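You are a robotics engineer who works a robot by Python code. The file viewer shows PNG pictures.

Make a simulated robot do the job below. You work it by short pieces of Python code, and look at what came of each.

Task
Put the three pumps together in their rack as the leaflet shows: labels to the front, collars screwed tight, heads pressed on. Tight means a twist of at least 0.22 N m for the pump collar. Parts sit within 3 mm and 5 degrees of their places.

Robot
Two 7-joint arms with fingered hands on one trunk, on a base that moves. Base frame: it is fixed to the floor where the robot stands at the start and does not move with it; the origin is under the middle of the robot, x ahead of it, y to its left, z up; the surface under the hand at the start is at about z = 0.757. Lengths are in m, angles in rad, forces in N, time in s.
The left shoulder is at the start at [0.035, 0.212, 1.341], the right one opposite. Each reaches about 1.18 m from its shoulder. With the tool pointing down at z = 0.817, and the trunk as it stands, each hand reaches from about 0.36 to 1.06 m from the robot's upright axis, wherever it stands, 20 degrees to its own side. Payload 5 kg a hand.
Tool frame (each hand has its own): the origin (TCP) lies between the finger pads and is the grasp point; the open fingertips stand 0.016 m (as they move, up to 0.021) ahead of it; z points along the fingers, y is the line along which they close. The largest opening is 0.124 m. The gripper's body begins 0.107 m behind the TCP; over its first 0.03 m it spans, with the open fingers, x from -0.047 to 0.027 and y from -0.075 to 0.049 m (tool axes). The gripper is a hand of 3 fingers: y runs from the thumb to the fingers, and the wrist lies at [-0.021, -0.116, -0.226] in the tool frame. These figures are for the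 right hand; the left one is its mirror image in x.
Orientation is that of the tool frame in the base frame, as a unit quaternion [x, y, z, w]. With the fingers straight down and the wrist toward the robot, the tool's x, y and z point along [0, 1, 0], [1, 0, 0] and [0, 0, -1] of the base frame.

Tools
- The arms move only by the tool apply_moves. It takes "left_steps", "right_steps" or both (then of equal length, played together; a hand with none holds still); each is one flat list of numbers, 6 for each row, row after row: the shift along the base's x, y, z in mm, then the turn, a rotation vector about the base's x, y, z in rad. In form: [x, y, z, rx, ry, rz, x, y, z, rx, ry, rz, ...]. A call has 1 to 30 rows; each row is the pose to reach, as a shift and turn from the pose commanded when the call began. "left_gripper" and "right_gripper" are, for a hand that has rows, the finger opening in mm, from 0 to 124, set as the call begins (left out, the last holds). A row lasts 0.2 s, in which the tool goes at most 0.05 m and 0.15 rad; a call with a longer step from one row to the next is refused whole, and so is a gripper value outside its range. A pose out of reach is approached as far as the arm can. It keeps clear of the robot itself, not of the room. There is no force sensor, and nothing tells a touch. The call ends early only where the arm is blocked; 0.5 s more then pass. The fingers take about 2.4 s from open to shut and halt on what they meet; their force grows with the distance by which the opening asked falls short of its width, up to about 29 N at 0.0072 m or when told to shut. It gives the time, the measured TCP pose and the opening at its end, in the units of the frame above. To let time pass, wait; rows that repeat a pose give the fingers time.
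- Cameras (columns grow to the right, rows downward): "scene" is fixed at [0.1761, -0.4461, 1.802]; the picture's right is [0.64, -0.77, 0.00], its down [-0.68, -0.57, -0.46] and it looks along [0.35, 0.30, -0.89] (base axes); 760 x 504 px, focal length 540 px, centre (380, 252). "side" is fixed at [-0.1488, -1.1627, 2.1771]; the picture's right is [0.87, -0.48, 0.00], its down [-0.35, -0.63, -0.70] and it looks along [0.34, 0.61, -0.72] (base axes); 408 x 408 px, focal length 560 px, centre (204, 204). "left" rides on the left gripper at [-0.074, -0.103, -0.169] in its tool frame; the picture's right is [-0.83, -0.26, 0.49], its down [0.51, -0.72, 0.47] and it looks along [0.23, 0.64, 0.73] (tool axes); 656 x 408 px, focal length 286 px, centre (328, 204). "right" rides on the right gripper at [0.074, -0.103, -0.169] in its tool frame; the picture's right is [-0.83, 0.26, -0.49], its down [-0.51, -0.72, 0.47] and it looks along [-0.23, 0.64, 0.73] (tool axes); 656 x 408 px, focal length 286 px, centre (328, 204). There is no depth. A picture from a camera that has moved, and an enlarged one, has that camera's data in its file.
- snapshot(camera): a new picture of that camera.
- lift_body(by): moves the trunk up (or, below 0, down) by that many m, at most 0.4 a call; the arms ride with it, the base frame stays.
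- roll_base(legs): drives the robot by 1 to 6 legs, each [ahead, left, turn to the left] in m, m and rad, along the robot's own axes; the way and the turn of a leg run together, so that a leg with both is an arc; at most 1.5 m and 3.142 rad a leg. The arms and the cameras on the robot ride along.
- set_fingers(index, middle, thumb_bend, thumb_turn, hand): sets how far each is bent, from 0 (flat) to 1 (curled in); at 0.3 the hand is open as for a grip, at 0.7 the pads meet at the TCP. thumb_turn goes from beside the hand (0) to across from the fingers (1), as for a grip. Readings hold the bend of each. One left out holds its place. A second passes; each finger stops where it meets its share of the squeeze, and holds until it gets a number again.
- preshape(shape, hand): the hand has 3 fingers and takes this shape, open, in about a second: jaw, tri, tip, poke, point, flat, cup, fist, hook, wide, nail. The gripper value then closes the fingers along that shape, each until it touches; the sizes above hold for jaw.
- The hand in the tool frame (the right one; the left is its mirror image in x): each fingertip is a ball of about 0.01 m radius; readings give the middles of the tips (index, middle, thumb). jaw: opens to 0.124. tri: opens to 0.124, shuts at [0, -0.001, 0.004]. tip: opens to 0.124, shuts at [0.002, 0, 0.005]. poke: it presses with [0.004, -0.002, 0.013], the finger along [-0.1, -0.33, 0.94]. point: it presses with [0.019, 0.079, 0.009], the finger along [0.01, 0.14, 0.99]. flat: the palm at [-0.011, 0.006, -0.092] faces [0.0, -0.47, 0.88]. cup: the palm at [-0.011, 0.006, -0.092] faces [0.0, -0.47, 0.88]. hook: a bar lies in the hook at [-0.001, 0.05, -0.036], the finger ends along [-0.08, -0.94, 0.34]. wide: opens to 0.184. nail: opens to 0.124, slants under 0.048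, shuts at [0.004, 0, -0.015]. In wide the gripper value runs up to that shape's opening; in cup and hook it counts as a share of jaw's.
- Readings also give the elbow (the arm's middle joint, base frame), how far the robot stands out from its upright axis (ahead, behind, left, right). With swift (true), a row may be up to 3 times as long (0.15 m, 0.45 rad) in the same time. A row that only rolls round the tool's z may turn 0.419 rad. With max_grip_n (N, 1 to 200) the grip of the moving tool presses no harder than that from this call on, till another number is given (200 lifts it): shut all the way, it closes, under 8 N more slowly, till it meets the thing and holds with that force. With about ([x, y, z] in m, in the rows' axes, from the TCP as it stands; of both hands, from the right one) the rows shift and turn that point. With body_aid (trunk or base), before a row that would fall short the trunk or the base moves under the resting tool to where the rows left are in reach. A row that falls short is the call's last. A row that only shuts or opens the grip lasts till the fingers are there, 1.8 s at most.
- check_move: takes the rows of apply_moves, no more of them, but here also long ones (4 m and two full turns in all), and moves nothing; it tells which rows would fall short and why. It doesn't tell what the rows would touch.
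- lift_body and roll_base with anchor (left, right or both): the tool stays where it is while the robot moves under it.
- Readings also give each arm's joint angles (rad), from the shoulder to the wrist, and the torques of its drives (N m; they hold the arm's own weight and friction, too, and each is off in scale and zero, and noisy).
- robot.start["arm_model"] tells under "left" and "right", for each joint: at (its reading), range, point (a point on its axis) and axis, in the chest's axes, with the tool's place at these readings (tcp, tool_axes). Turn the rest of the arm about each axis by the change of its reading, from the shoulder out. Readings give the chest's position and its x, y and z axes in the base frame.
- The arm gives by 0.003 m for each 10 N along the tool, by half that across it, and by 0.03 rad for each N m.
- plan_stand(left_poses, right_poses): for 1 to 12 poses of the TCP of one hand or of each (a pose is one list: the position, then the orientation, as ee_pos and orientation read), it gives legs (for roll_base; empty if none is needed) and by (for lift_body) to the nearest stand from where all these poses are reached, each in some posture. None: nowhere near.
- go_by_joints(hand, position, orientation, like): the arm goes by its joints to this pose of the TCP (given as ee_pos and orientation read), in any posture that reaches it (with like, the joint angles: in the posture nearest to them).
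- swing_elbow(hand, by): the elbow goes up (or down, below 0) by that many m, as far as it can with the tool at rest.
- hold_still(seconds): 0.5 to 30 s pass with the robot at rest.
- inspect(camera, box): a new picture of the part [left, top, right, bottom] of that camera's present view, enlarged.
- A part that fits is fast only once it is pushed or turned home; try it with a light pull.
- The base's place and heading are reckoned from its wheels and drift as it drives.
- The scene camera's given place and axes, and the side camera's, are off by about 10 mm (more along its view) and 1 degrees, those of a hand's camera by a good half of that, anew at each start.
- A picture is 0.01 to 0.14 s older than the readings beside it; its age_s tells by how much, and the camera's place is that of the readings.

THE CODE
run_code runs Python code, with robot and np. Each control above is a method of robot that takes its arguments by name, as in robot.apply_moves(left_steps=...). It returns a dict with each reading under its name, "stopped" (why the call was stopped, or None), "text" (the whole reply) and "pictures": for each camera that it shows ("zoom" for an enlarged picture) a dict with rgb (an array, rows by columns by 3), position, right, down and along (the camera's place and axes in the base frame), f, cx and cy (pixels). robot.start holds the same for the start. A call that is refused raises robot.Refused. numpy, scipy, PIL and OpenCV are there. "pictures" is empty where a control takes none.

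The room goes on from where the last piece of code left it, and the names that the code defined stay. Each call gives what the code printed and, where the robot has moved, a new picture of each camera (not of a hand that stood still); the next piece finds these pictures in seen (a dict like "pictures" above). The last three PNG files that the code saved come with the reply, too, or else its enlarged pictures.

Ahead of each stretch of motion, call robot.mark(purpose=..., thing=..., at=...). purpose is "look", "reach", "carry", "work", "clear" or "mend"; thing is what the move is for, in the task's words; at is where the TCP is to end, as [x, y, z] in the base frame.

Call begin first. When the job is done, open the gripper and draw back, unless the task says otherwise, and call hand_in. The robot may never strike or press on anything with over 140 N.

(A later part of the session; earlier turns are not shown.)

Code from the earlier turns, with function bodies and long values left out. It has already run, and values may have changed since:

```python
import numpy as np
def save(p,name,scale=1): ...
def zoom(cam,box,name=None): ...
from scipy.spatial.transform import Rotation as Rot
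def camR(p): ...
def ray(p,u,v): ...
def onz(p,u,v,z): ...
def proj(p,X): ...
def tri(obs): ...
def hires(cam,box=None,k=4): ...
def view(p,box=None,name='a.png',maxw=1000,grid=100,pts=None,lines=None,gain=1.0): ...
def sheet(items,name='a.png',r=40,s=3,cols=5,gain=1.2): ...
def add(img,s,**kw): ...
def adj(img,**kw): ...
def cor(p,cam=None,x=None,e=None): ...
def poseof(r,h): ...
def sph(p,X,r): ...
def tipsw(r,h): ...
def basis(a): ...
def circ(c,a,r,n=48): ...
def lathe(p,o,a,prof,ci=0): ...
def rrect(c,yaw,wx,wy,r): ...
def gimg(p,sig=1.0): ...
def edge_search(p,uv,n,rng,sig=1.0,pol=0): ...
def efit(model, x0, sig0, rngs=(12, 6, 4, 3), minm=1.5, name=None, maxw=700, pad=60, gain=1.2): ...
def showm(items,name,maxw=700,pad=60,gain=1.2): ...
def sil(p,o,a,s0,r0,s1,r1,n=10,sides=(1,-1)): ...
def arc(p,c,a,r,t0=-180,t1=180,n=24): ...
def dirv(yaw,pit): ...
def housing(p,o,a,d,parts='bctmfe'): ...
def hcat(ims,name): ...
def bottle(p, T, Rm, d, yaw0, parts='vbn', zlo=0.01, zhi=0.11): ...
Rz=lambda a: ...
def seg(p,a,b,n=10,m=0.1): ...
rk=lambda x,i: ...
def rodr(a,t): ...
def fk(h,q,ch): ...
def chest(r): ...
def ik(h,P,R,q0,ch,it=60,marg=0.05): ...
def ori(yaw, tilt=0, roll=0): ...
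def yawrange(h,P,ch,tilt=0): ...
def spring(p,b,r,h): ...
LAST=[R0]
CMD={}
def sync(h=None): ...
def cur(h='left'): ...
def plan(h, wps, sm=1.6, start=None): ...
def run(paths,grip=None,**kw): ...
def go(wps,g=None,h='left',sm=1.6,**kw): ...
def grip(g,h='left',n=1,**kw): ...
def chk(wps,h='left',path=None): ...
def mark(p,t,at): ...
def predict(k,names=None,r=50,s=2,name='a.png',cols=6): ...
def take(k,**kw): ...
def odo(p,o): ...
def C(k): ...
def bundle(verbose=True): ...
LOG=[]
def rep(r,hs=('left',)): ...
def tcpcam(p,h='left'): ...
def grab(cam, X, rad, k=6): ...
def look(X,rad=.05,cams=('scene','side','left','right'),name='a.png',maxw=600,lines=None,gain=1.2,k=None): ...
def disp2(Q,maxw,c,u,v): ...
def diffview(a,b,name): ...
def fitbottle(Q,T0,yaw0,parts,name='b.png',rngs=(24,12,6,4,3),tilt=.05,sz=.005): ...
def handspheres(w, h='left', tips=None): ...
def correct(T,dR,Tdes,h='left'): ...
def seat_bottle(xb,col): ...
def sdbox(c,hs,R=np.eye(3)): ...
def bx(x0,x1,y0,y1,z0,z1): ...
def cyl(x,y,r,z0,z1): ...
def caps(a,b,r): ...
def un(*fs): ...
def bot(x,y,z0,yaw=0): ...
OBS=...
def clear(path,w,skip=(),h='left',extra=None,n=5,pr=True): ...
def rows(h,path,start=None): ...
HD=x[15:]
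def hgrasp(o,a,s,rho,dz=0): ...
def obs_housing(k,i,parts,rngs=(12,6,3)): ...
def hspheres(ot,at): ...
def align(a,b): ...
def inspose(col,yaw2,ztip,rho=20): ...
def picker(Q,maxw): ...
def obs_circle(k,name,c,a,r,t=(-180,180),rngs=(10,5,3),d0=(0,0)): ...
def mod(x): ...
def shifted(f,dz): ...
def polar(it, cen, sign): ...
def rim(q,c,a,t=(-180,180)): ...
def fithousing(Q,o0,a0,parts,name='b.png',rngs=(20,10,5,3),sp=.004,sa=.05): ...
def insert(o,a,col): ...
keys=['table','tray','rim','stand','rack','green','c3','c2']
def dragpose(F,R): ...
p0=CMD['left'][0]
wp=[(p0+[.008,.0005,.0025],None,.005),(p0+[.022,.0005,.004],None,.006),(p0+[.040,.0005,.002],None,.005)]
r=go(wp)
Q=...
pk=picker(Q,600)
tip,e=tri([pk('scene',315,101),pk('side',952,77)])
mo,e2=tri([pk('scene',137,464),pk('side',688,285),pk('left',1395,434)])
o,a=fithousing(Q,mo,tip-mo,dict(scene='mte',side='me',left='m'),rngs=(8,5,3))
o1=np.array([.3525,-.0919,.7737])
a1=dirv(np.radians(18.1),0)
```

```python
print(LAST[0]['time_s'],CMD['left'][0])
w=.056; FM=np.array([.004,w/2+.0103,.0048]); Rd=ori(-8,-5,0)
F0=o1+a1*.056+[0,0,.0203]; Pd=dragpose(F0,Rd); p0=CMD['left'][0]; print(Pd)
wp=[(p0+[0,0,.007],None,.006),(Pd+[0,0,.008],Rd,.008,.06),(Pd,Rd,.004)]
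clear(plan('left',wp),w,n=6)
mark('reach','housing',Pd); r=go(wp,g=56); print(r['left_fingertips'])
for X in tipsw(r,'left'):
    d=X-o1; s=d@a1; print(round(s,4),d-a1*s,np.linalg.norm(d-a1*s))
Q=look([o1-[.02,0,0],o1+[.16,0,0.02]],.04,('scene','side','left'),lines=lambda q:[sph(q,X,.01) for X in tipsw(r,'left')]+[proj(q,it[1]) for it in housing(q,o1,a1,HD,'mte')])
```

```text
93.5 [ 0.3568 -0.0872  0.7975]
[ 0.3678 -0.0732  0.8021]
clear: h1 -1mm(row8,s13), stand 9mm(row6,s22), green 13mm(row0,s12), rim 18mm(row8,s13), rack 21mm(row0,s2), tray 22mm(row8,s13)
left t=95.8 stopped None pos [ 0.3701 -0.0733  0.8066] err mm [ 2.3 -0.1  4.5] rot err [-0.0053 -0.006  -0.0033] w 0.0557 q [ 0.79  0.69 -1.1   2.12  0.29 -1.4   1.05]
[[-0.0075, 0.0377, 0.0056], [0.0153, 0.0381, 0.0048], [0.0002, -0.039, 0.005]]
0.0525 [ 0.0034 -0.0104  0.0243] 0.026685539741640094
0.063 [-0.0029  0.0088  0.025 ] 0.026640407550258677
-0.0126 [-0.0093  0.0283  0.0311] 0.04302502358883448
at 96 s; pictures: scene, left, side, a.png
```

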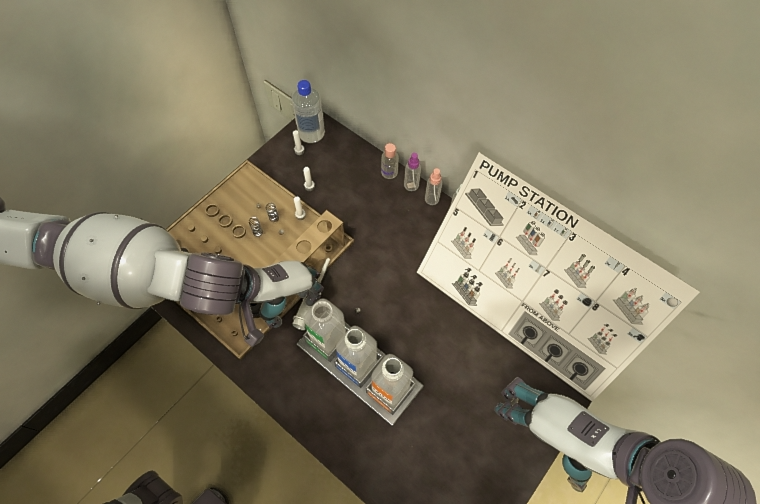

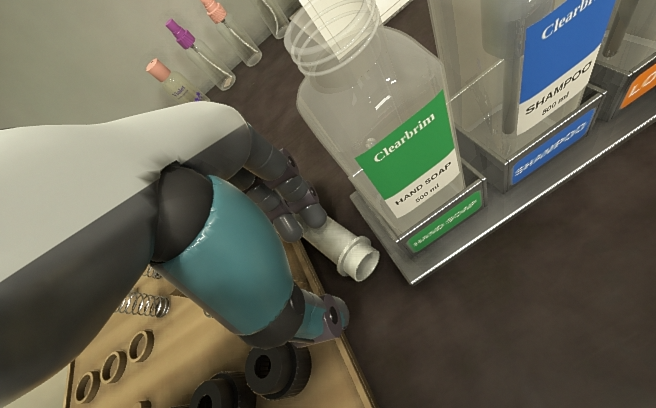

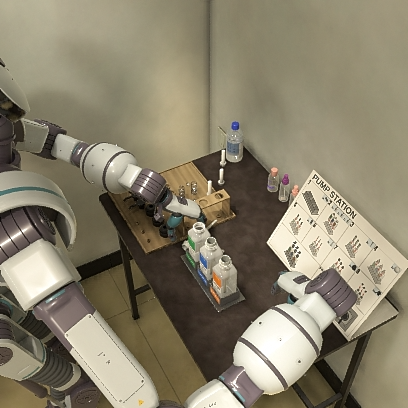

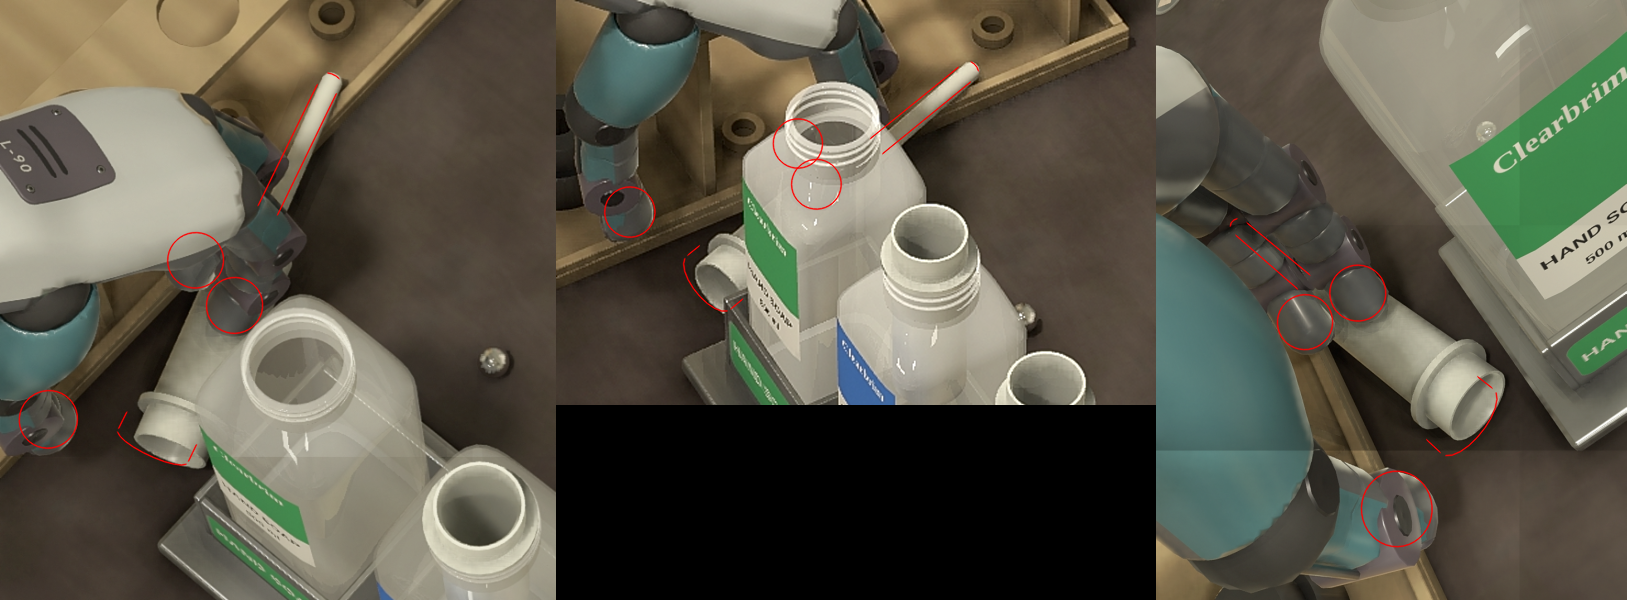

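```python
p0=CMD['left'][0]
wp=[(p0+[-.010,-.003,.0005],None,.005),(p0+[-.045,-.008,.0],None,.009)]
clear(plan('left',wp),w,skip=('h1',),n=6)
mark('work','housing',[.235,-.10,.80]); r=go(wp); print(r['left_fingertips'])
Q=look([o1-[.06,0,0],o1+[.13,0.03,0.02]],.04,('scene','side','left'),lines=lambda q:[sph(q,X,.01) for X in tipsw(r,'left')])
```

```text
clear: stand 10mm(row0,s22), green 13mm(row7,s12), rim 18mm(row0,s13), rack 20mm(row7,s4), tray 22mm(row0,s13), table 28mm(row7,s0)
left t=97.8 stopped None pos [ 0.3248 -0.0818  0.8063] err mm [ 2.  -0.6  4.2] rot err [-0.0085 -0.0144  0.0011] w 0.0554 q [ 0.74  0.7  -1.13  2.2   0.22 -1.45  1.1 ]
[[-0.0075, 0.0377, 0.0056], [0.0153, 0.0381, 0.0048], [0.0002, -0.039, 0.005]]
at 98 s; pictures: scene, left, side, a.png
```

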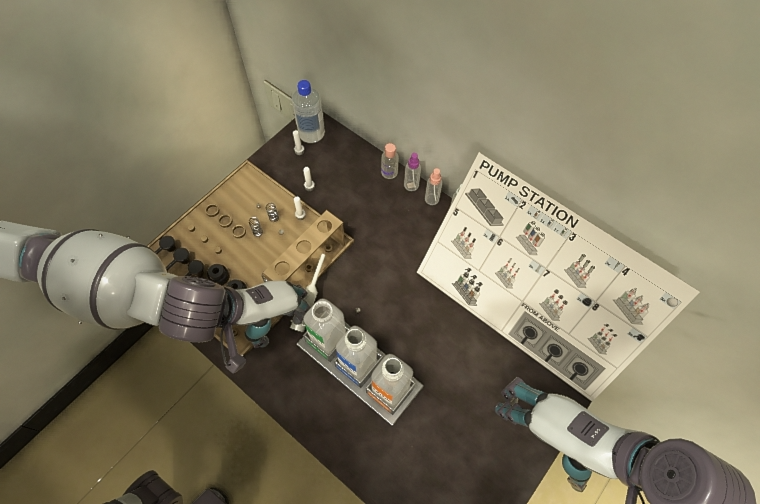

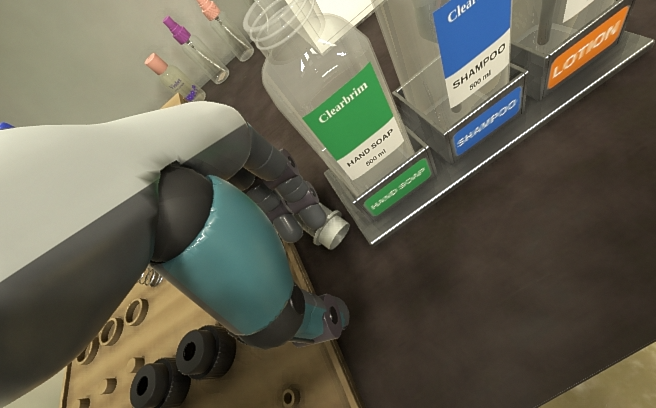

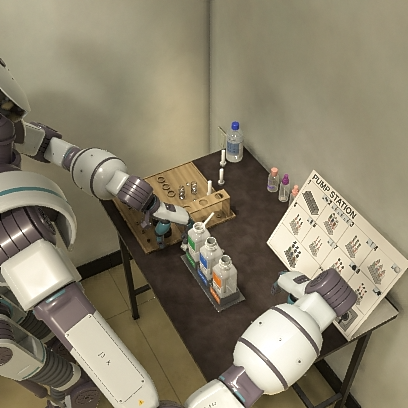

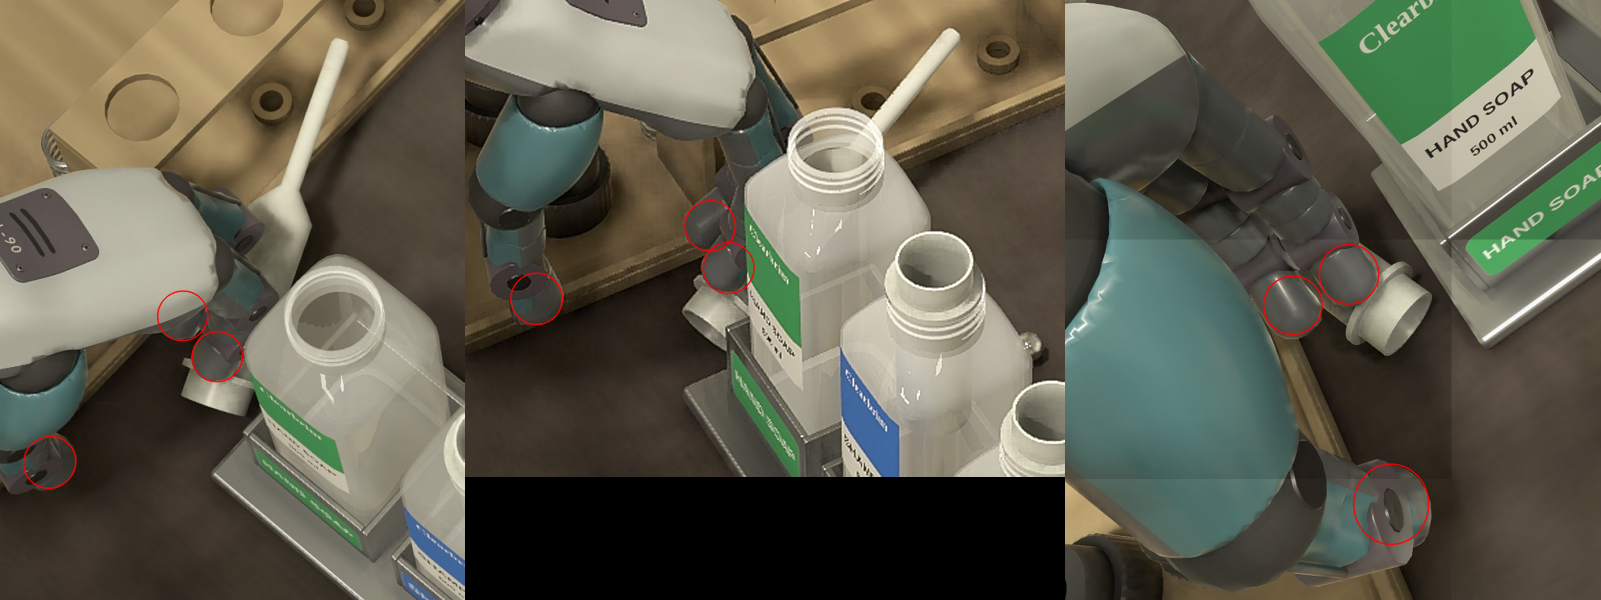

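```python
pk=picker(Q,600)
tip,e=tri([pk('scene',339,44),pk('side',952,33)]); mo,e2=tri([pk('scene',213,401),pk('side',708,325),pk('left',1408,327)]); print(tip,e,mo,e2)
o,a=fithousing(Q,mo,tip-mo,dict(scene='mtec',side='mte',left='m'),rngs=(10,5,3))
for X in tipsw(r,'left'):
    d=X-o; s=d@a; print(round(s,4),d-a*s,np.linalg.norm(d-a*s))
print('heading',np.degrees(np.arctan2(a[1],a[0])),'pitch',np.degrees(np.arcsin(a[2])))
view(Q['left'],None,'a.png',1100,0,gain=1.5)
```

```text
[ 0.4883 -0.0473  0.8226] [np.float64(0.0002109915715715523), np.float64(0.00021099157157171118)] [ 0.3498 -0.0958  0.769 ] [np.float64(0.0010453493501241503), np.float64(0.0013628973686759934), np.float64(0.001713659527038875)]
 fit: n=113/114 med=0.47px inl=0.81
housing mouth [ 0.3491 -0.0972  0.768 ] axis [0.8878 0.3191 0.3316] tip [ 0.4904 -0.0464  0.8208]
0.021 [-0.0072 -0.004   0.0231] 0.02447598341420762
0.0316 [-0.013   0.0152  0.0202] 0.028395949370031492
-0.0374 [-0.0299  0.0329  0.0485] 0.0658237968912387
heading 19.768467959628918 pitch 19.36373611942434
at 98 s; pictures: b.png, a.png
```

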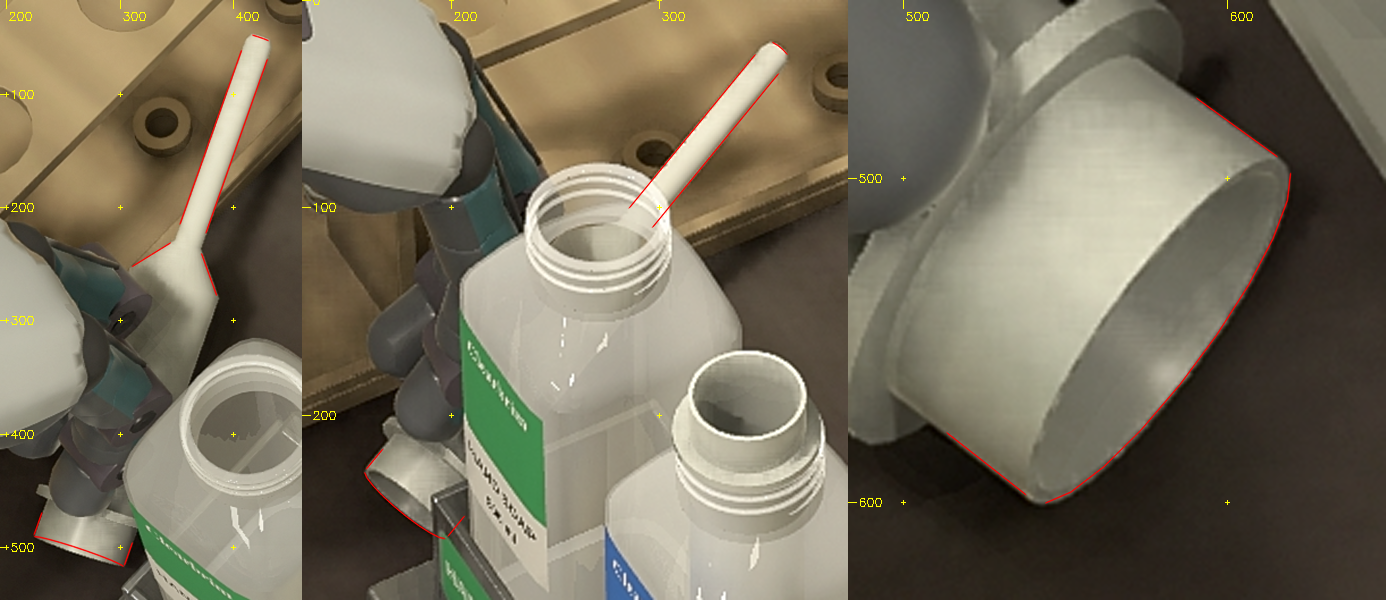

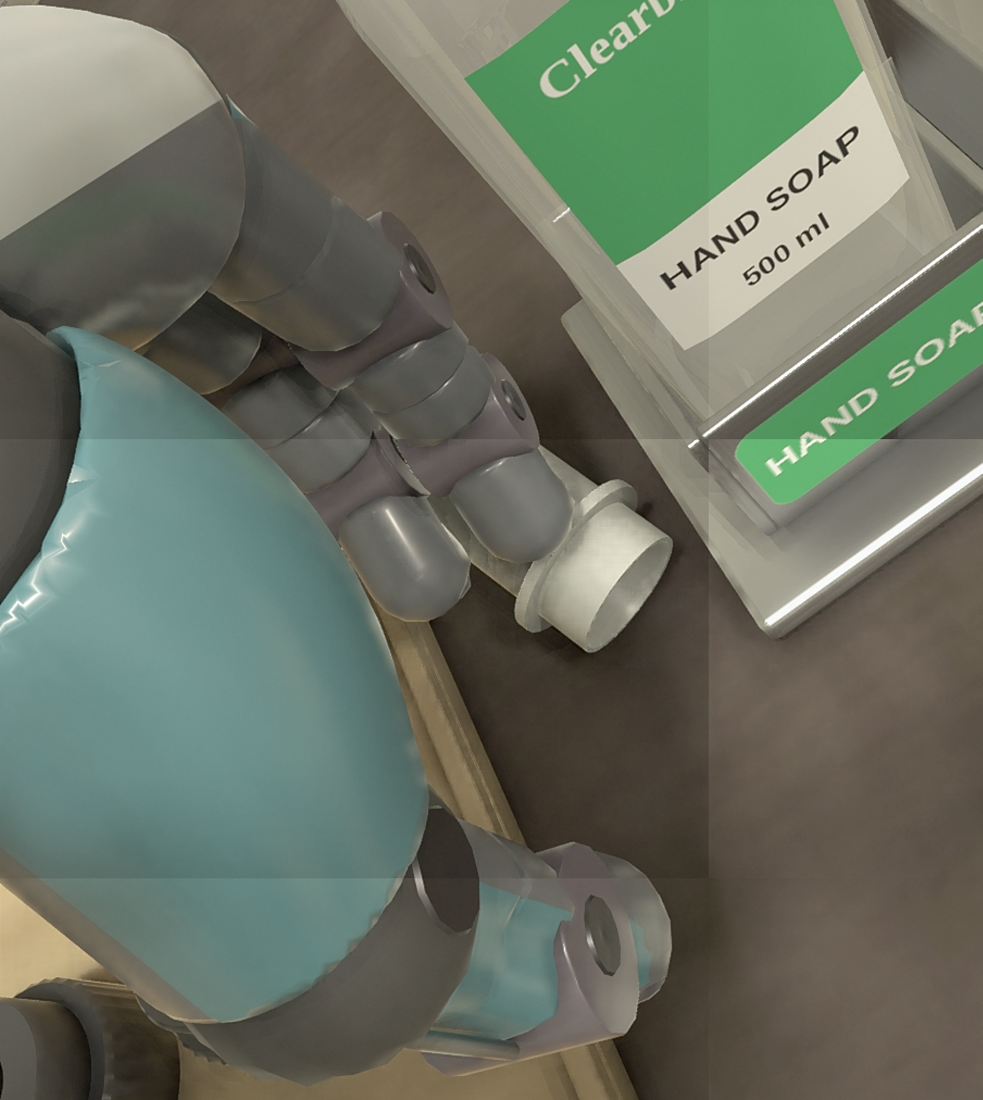

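```python
o1=np.array([.3480,-.0976,.7737]); a1=dirv(np.radians(19.8),0)
def seth1(o1,a1): OBS['h1']=un(caps(o1+.0138*a1,o1+.08*a1,.0138),caps(o1,o1+.157*a1,.004),caps(o1+.013*a1,o1+.0135*a1,.0177),caps(o1+.008*a1,o1+.009*a1,.016))
seth1(o1,a1)
def pinchpose(o1,a1,tilt=22,dyaw=-7,hF=.0212):
    R=ori(np.degrees(np.arctan2(a1[1],a1[0]))+dyaw,tilt,0)
    F=o1+a1*.0225+[0,0,hF]
    return F-R@[.004,.017,.0048],R
for dy in(-7,-12):
    Pp,Rp=pinchpose(o1,a1,22,dy); print(Pp); clear([(Pp,Rp)],.032,n=7)
    print([ (lambda d:(round(d@a1,4),(d-a1*(d@a1)).round(4)))(Pp+Rp@t-o1) for t in np.array([[-.008,.017,.005],[.016,.017,.005],[0,-.017,.0035]])])
Pp,Rp=pinchpose(o1,a1,22,-8)
p0=CMD['left'][0]
wp=[(p0+[.010,0,.003],None,.004),(p0+[.018,0,.013],None,.006),(Pp+[0,0,.022],Rp,.02,.12)]
clear(plan('left',wp),.05,n=6)
c=chk(wp+[(Pp,Rp),(Pp+[-.08,0,.004],Rp),(Pp+[-.135,-.025,.004],Rp)])
```

```text
[ 0.3529 -0.0978  0.793 ]
clear: green -0mm(row0,s43), h1 1mm(row0,s26), rack 8mm(row0,s26), table 14mm(row0,s26), stand 16mm(row0,s21), rim 29mm(row0,s13), tray 33mm(row0,s13)
[(np.float64(0.0211), array([ 0.004 , -0.0112,  0.021 ])), (np.float64(0.024), array([-0.004 ,  0.0112,  0.021 ])), (np.float64(-0.0098), array([ 0.    , -0.0001,  0.0097]))]
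[ 0.3523 -0.0963  0.793 ]
clear: h1 1mm(row0,s26), green 3mm(row0,s43), rack 10mm(row0,s26), table 14mm(row0,s26), stand 18mm(row0,s21), rim 29mm(row0,s13), tray 33mm(row0,s13)
[(np.float64(0.0201), array([ 0.004 , -0.0111,  0.021 ])), (np.float64(0.0251), array([-0.004,  0.011,  0.021])), (np.float64(-0.0096), array([-0.0009,  0.0026,  0.0097]))]
clear: h1 -7mm(row0,s0), green 8mm(row11,s11), stand 15mm(row8,s20), rack 20mm(row0,s4), rim 22mm(row0,s13), tray 26mm(row0,s13)
16 rows: every row is in reach
left fingertips at the last pose, as now bent (base frame): [[0.256, -0.123, 0.807], [0.252, -0.099, 0.807], [0.185, -0.129, 0.779]]
at 98 s; pictures: scene, side
```

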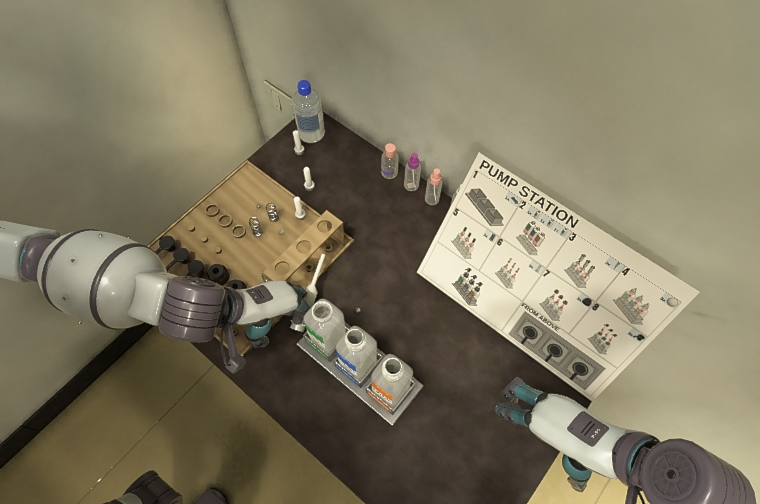

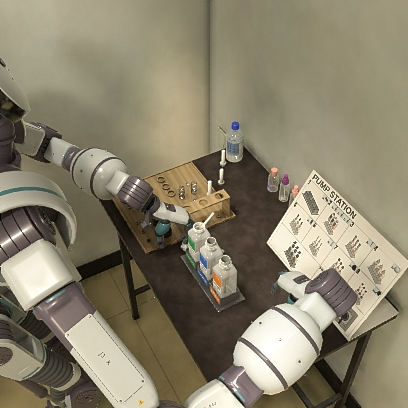

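```python
def pinchpose2(o1,a1,phi,tilt=22,dyaw=-8):
    P,R=pinchpose(o1,a1,tilt,dyaw); Rr=Rot.from_rotvec(-a1*np.radians(phi)).as_matrix()
    return o1+Rr@(P-o1),Rr@R
for phi in(3,5,7): 
    Pp,Rp=pinchpose2(o1,a1,phi); clear([(Pp,Rp),(Pp+[0,0,.02],Rp)],.032,skip=('h1',),n=4)
Pp,Rp=pinchpose2(o1,a1,5)
wp=[(p0+[.010,0,.003],None,.004),(p0+[.018,0,.013],None,.006),(Pp+[0,0.001,.022],Rp,.02,.12)]
clear(plan('left',wp),.055,skip=('h1',),n=4)
mark('mend','housing',Pp); r=go(wp)
Q=look([o1-[.02,0,0],o1+[.15,0.05,0.02]],.04,('scene','side','left'),name=None)
o,a=fithousing(Q,o1,a1,dict(scene='mtec',side='mte',left='mR'),rngs=(16,10,5,3))
print('heading',np.degrees(np.arctan2(a[1],a[0])),'pitch',np.degrees(np.arcsin(a[2])))
```

```text
clear: green 7mm(row0,s43), rack 8mm(row0,s26), stand 13mm(row0,s21), table 14mm(row0,s26)
clear: rack 8mm(row0,s26), stand 10mm(row0,s21), green 12mm(row0,s43), table 14mm(row0,s26)
clear: stand 7mm(row0,s21), rack 8mm(row0,s26), table 14mm(row0,s26), green 16mm(row0,s43)
clear: stand 9mm(row11,s19), green 13mm(row0,s12), rack 20mm(row0,s4), rim 22mm(row0,s13)
left t=100.5 stopped None pos [ 0.3518 -0.0945  0.8169] err mm [-0.4  0.4  1.9] rot err [-0.0026 -0.0009 -0.0004] w 0.056 q [ 0.58  0.59 -1.2   2.17 -0.52 -1.53  1.5 ]
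 fit: n=136/174 med=0.49px inl=0.90
housing mouth [ 0.3531 -0.0961  0.7726] axis [0.9528 0.3037 0.0018] tip [ 0.5047 -0.0478  0.7729]
heading 17.682906605500907 pitch 0.10081521242665341
at 101 s; pictures: scene, left, side, b.png
```

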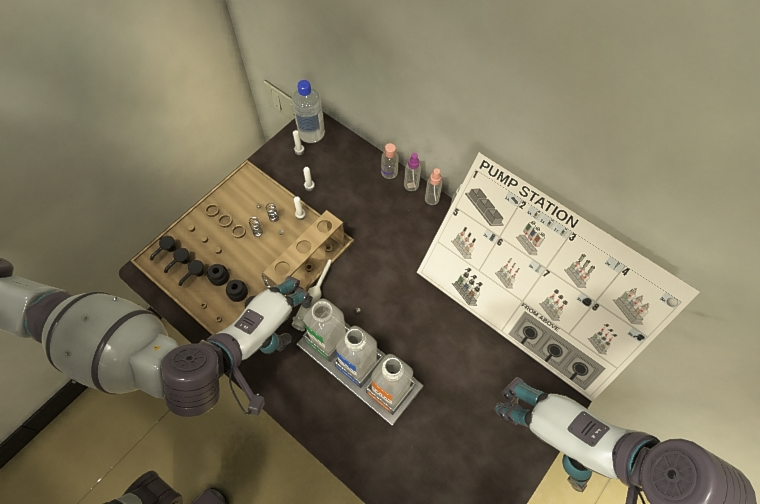

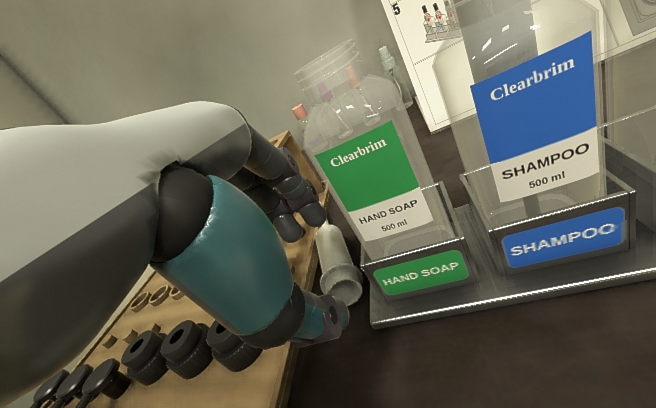

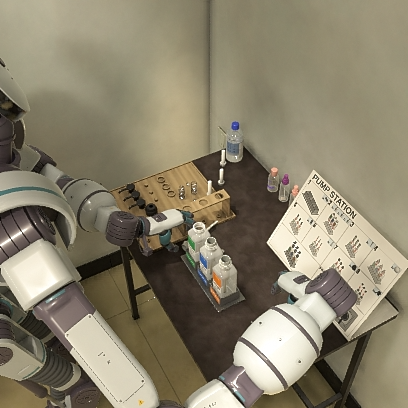

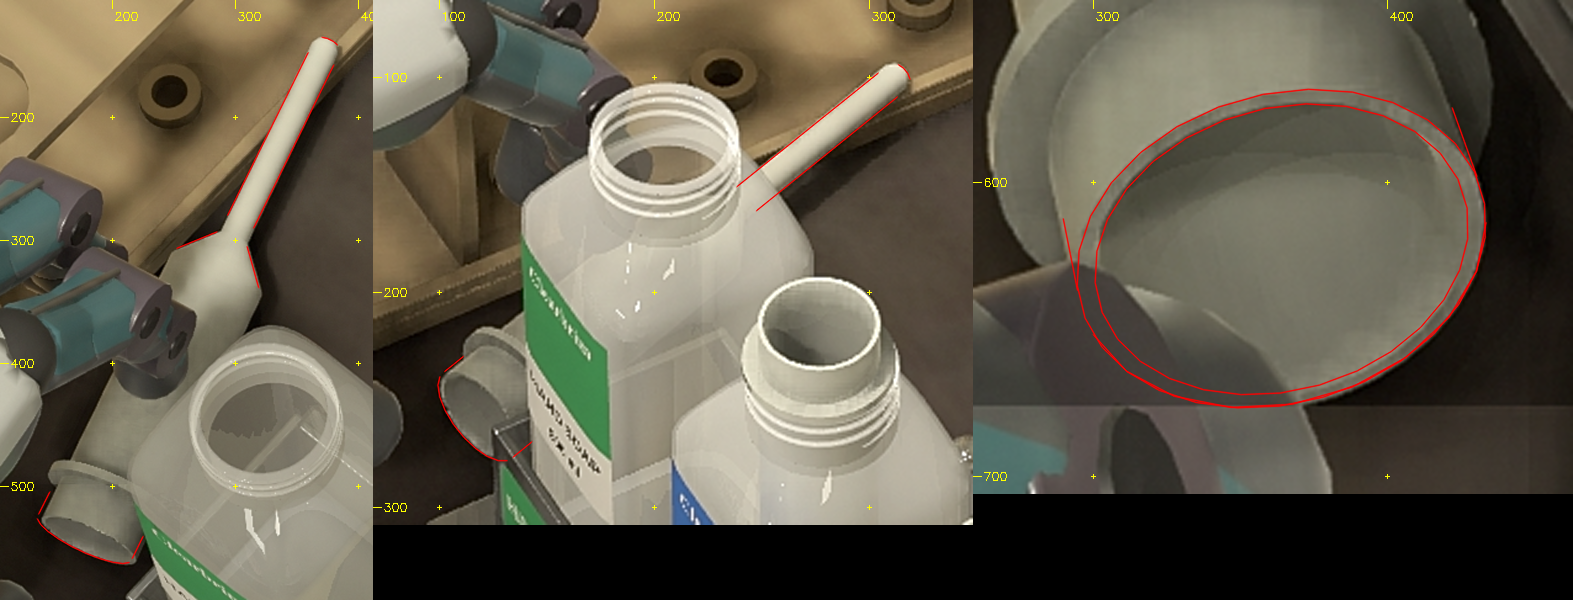

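```python
E=np.array([np.r_[l['meas'][0]-l['cmd'][0],Rot.from_matrix(l['meas'][1]@l['cmd'][1].T).as_rotvec()] for l in LOG if l['h']=='left'][1:])*1000
print(len(E),np.median(E,0).round(1),E.std(0).round(1))
b=np.median(E,0)[:3]/1000
CMD['left']=(CMD['left'][0]+b,CMD['left'][1])
o1=np.array([.3531,-.0961,.7731]); a1=dirv(np.radians(17.7),0); seth1(o1,a1)
Pp,Rp=pinchpose2(o1,a1,4,dyaw=-7); clear([(Pp,Rp)],.032,n=5)
r=go([(Pp+[0,0,.006],Rp,.01),(Pp,Rp,.005)],g=33)
r=grip(0,max_grip_n=8); print(r['left_fingertips'])
Q=look([o1-[.02,0,0],o1+[.15,0.05,0.02]],.04,('scene','side','left'),name=None)
o,a=fithousing(Q,o1,a1,dict(scene='mtec',side='mte'),rngs=(16,10,5,3))
for X in tipsw(r,'left'):
    d=X-o; s=d@a; print(round(s,4),d-a*s,np.linalg.norm(d-a*s))
view(Q['left'],None,'a.png',900,0,gain=1.5)
```

```text
39 [ 0.8  0.3  1.   0.  -1.8 -0.1] [0.8 0.7 1.2 2.7 4.  3.1]
clear: h1 1mm(row0,s26), green 9mm(row0,s43), rack 9mm(row0,s26), stand 11mm(row0,s21), table 13mm(row0,s26)
left t=102.0 stopped None pos [ 0.3579 -0.0948  0.7922] err mm [ 0.3  0.4 -0.3] rot err [-0.0046 -0.0036  0.0042] w 0.0324 q [ 0.59  0.59 -1.22  2.12 -0.53 -1.49  1.52]
left t=103.5 stopped None pos [ 0.3589 -0.095   0.7947] err mm [1.3 0.2 2.2] rot err [-0.0016 -0.0047 -0.0025] w 0.0073 q [ 0.59  0.59 -1.22  2.12 -0.53 -1.49  1.51]
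[[-0.0075, 0.0146, 0.0052], [0.0157, 0.0073, 0.0052], [0.0003, -0.0191, 0.0032]]
 fit: n=88/98 med=0.16px inl=0.94
housing mouth [ 0.3526 -0.0995  0.7746] axis [ 0.9503  0.3113 -0.0082] tip [ 0.5037 -0.0499  0.7733]
0.0216 [ 0.0024 -0.0067  0.0216] 0.022768161752621495
0.018 [-0.005   0.0157  0.0171] 0.023760988968161145
-0.009 [-0.0012  0.0038  0.0097] 0.010452399785955175
at 103 s; pictures: scene, left, side, b.png, a.png
```

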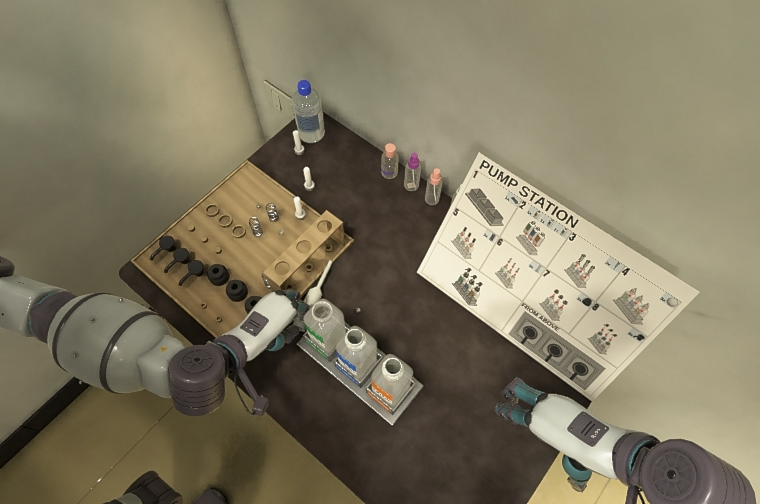

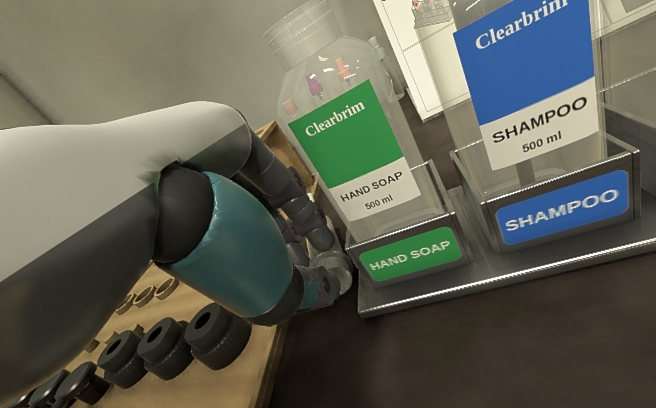

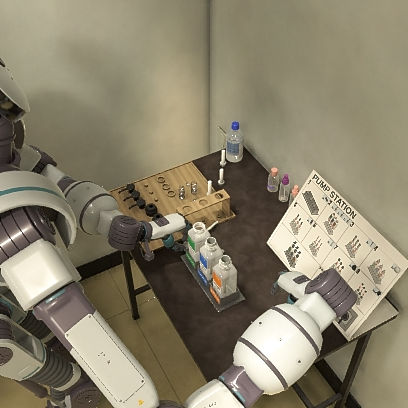

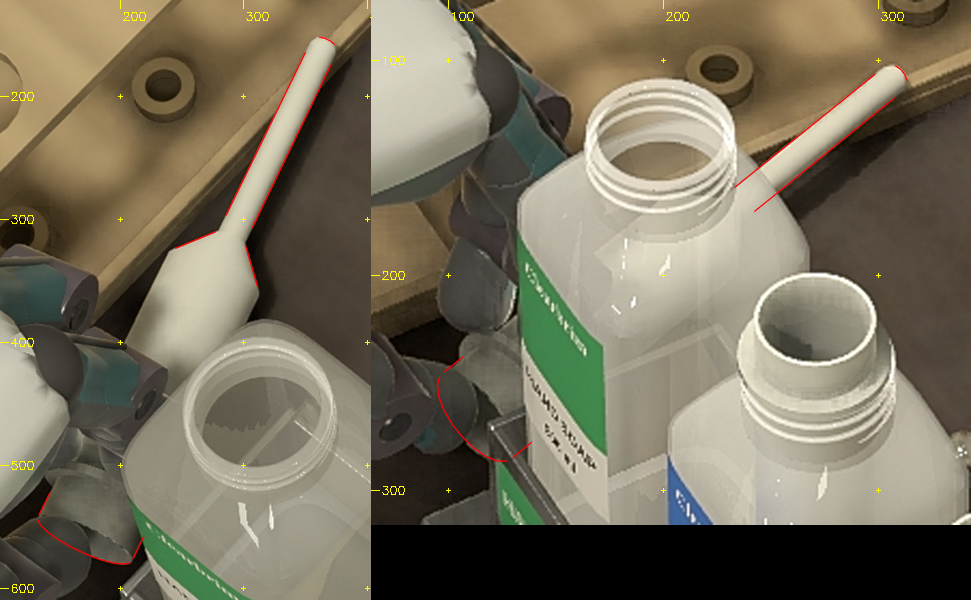

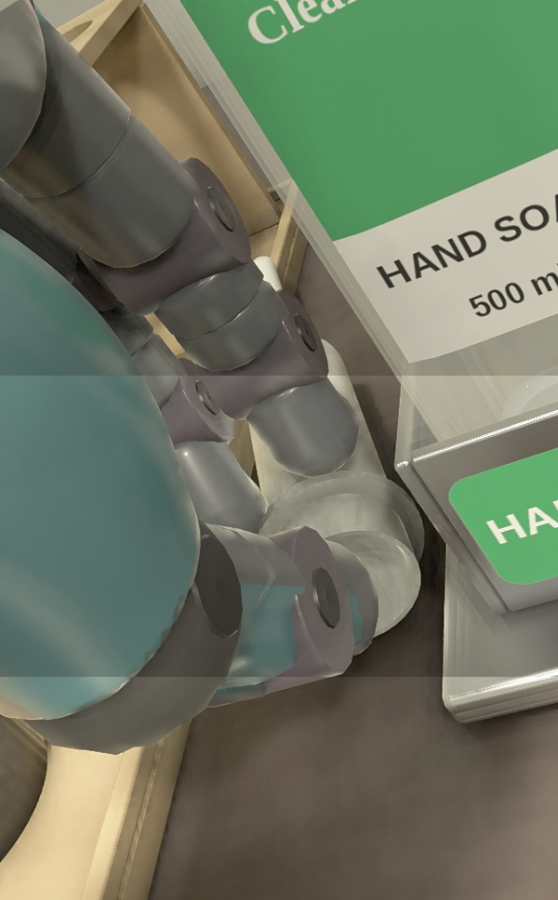

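```python
P0,R0_=CMD['left']; om=np.array([.3526,-.0995,.7736])
def mpose(m,dyaw):
    Rr=Rz(np.radians(dyaw)); return np.array(m)+Rr@(P0-om),Rr@R0_
wp=[(*mpose([.344,-.0965,.777],-1),.005),(*mpose([.30,-.096,.778],-7),.015)]
clear(plan('left',wp),.012,skip=('h1',),n=5)
mark('work','housing',mpose([.212,-.122,.775],-8)[0]); r=go(wp); print(r['left_fingertips'])
Q=look([[.29,-.096,.775],[.46,-.065,.79]],.04,('scene','side','left'),lines=lambda q:[proj(q,it[1]) for it in housing(q,np.array([.30,-.096,.778]),dirv(np.radians(11),-.02),HD,'mcte')])
```

```text
clear: stand 10mm(row2,s21), green 10mm(row0,s43), rack 14mm(row0,s26), table 17mm(row0,s26), rim 25mm(row0,s13)
left t=105.4 stopped None pos [ 0.3057 -0.0926  0.7973] err mm [ 0.2 -0.3  0.4] rot err [-0.0022 -0.0002 -0.002 ] w 0.0013 q [ 0.55  0.68 -1.27  2.22 -0.57 -1.42  1.49]
[[-0.0094, 0.0054, 0.0041], [0.0147, 0.0031, 0.0038], [-0.0003, -0.0106, 0.0017]]
at 105 s; pictures: scene, left, side, a.png
```

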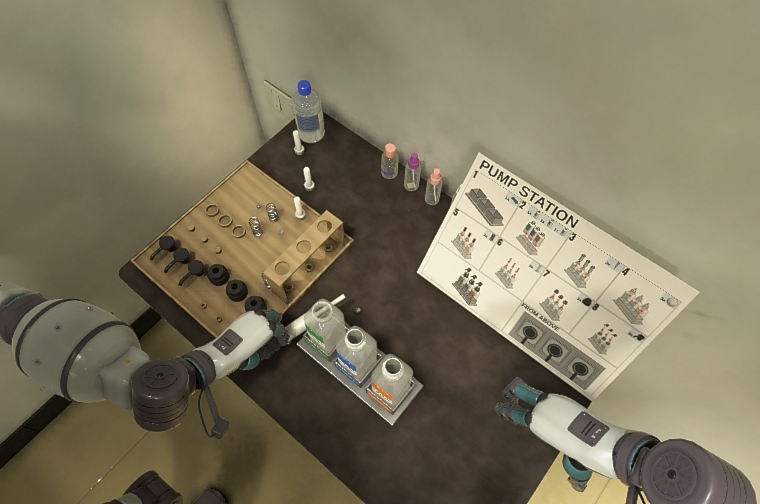

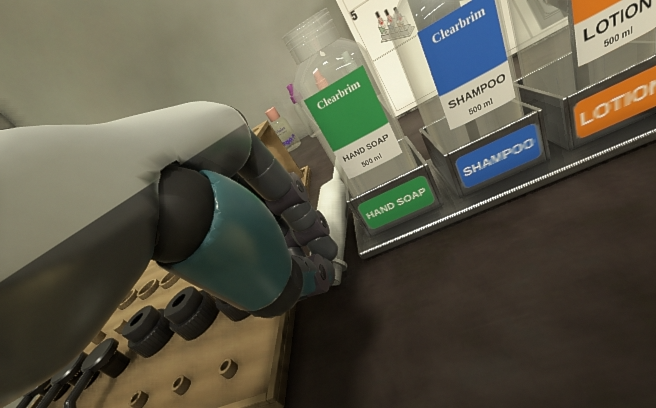

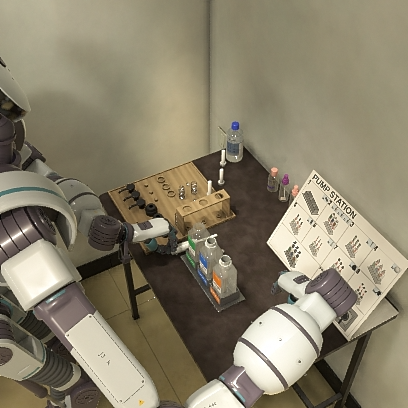

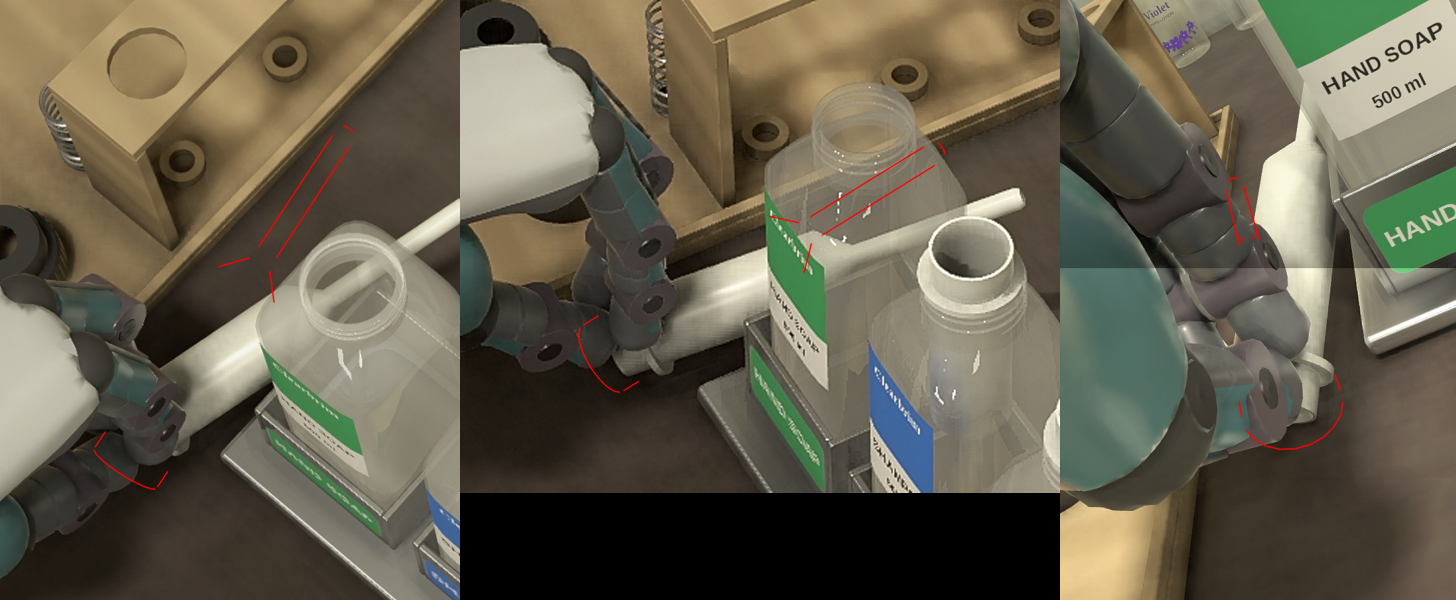

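```python
Q=look([[.29,-.096,.775],[.47,-.12,.81]],.04,('scene','side','left','right'),name=None)
view(Q['scene'],None,'a.png',900,50);view(Q['side'],None,'b.png',900,50);view(Q['right'],None,'c.png',1000,50,gain=1.3)
print(tipsw(r,'left'))
```

```text
[[ 0.3128 -0.1017  0.7963]
 [ 0.3091 -0.0779  0.7939]
 [ 0.2966 -0.0939  0.7917]]
at 105 s; pictures: a.png, b.png, c.png
```

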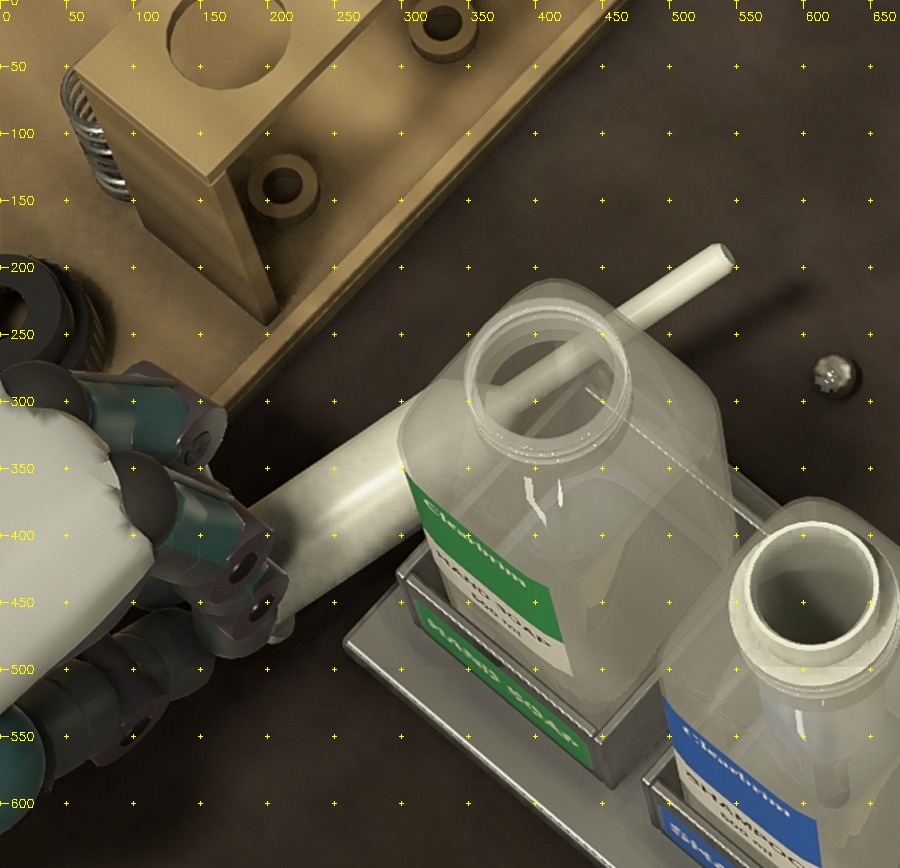

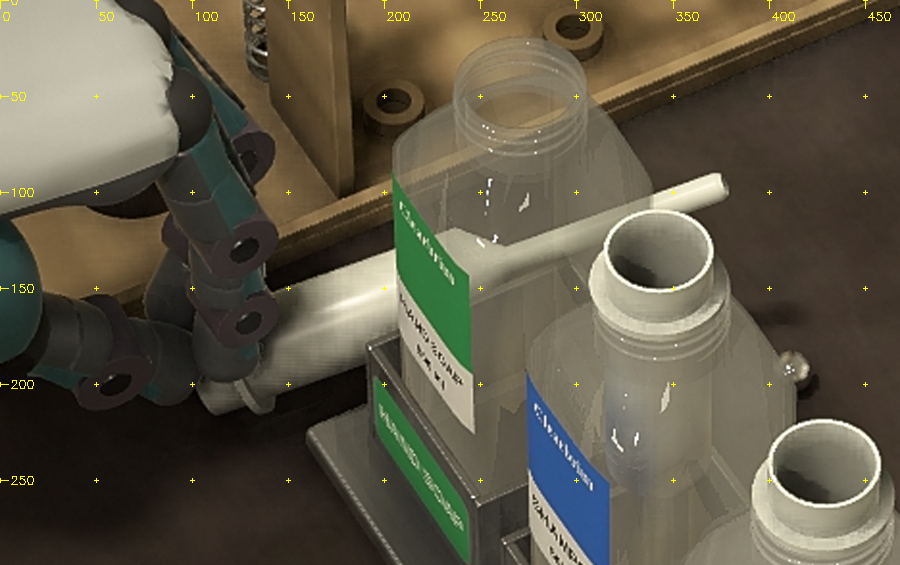

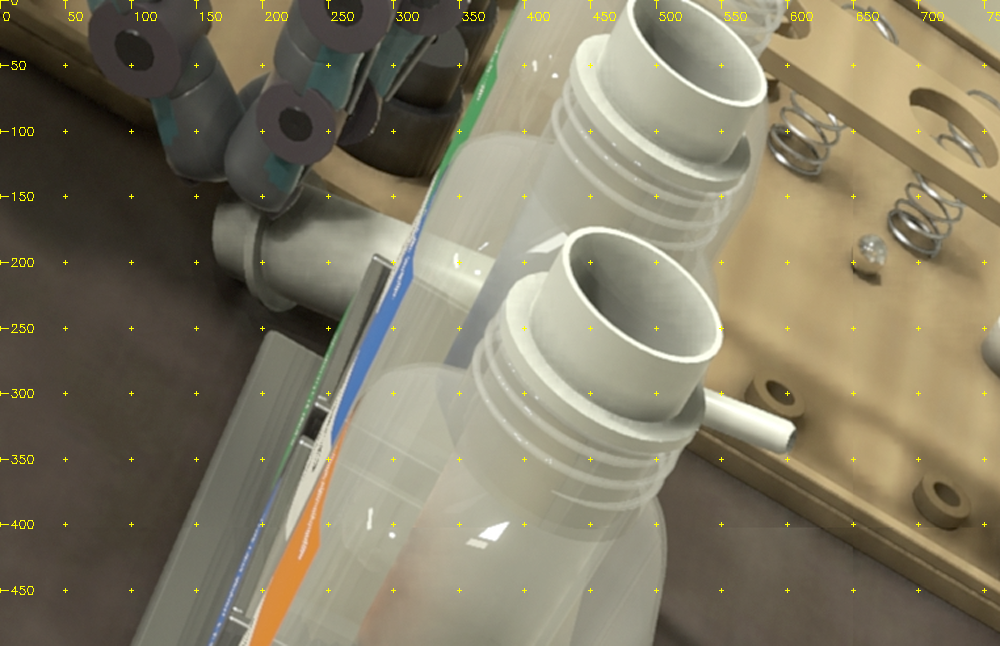

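```python
tip,e=tri([(Q['scene'],727/1.339,255/1.339),(Q['side'],722/1.923,187/1.923),(Q['right'],787/1.312,436/1.312)]); nk,e2=tri([(Q['scene'],495/1.339,405/1.339),(Q['side'],508/1.923,260/1.923)]); print(tip,e,nk,e2)
a=(tip-nk)/np.linalg.norm(tip-nk)
def mod(x):
    aa=dirv(x[3],x[4]); it=[]
    for c in('scene','side'): it+=sil(Q[c],x[:3],aa,.03,HD[0],.06,HD[0],8,)+sil(Q[c],x[:3],aa,.10,HD[5],HD[6],HD[5],12)+housing(Q[c],x[:3],aa,HD,'e')
    return it+sil(Q['right'],x[:3],aa,.025,HD[0],.045,HD[0],6)+sil(Q['right'],x[:3],aa,.135,HD[5],HD[6],HD[5],6)
x=efit(mod,[*(tip-a*.159),np.arctan2(a[1],a[0]),np.arcsin(a[2])],[.004]*3+[.05]*2,rngs=(12,8,5,3),name='a.png',maxw=600); print(x[:3],np.degrees(x[3:]))
def search(o1,a1,w=.036,ss=(.016,.024,.030,.037)):
    res=[]; S=handspheres(w)
    for s in ss:
        for rho in range(0,60,10):
            for phi in range(-15,20,5):
                for psi in(-15,-8,0,8,15):
                    y=np.cross(a1,[0,0,1]); y/=np.linalg.norm(y); R=np.array([a1,y,np.cross(a1,y)]).T
                    R=Rz(np.radians(psi))@R@Rot.from_euler('x',np.radians(phi)).as_matrix()@Rot.from_euler('y',np.radians(rho)).as_matrix()
                    P=o1+a1*s-R@[.004,0,.0048]+[0,0,.001]; W=P+S[:,:3]@R.T
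                    d=[(OBS[k](W)-S[:,3]).min()+(.004 if k=='table' else 0) for k in keys]; res.append((round(min(d)*1000,1),s,rho,phi,psi,keys[np.argmin(d)]))
    res.sort(key=lambda t:-t[0])
    for s in ss: print([t for t in res if t[1]==s][:2],[t for t in res if t[1]==s and t[4]==0][:2])
search(np.array([x[0]-.001,x[1],.7744]),dirv(x[3],-.054))
```

```text
[ 0.4482 -0.1393  0.8248] [np.float64(0.0005009145766017014), np.float64(0.0001527174398503314), np.float64(0.0005043128475238122)] [ 0.3914 -0.1152  0.8014] [np.float64(0.0016909274110761233), np.float64(0.0016909274110761545)]
 fit: n=107/112 med=0.55px inl=0.87
[ 0.3113 -0.0835  0.7674] [-21.7665  20.7464]
[(np.float64(4.8), 0.016, 20, 0, -15, 'rim'), (np.float64(4.7), 0.016, 30, 5, -15, 'table')] [(np.float64(2.9), 0.016, 40, 5, 0, 'table'), (np.float64(2.0), 0.016, 30, 0, 0, 'rim')]
[(np.float64(4.2), 0.024, 40, 0, -15, 'rim'), (np.float64(3.6), 0.024, 10, -10, -15, 'rack')] [(np.float64(2.4), 0.024, 40, 0, 0, 'rim'), (np.float64(1.8), 0.024, 30, 0, 0, 'rack')]
[(np.float64(4.0), 0.03, 40, 0, -15, 'rack'), (np.float64(3.3), 0.03, 30, -5, -15, 'rack')] [(np.float64(-1.9), 0.03, 50, -5, 0, 'rack'), (np.float64(-2.0), 0.03, 50, 0, 0, 'rack')]
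[(np.float64(-2.2), 0.037, 40, 0, -15, 'rack'), (np.float64(-2.2), 0.037, 40, 5, -15, 'rack')] [(np.float64(-7.4), 0.037, 50, -15, 0, 'c3'), (np.float64(-7.7), 0.037, 50, -10, 0, 'rack')]
at 105 s; pictures: a.png
```

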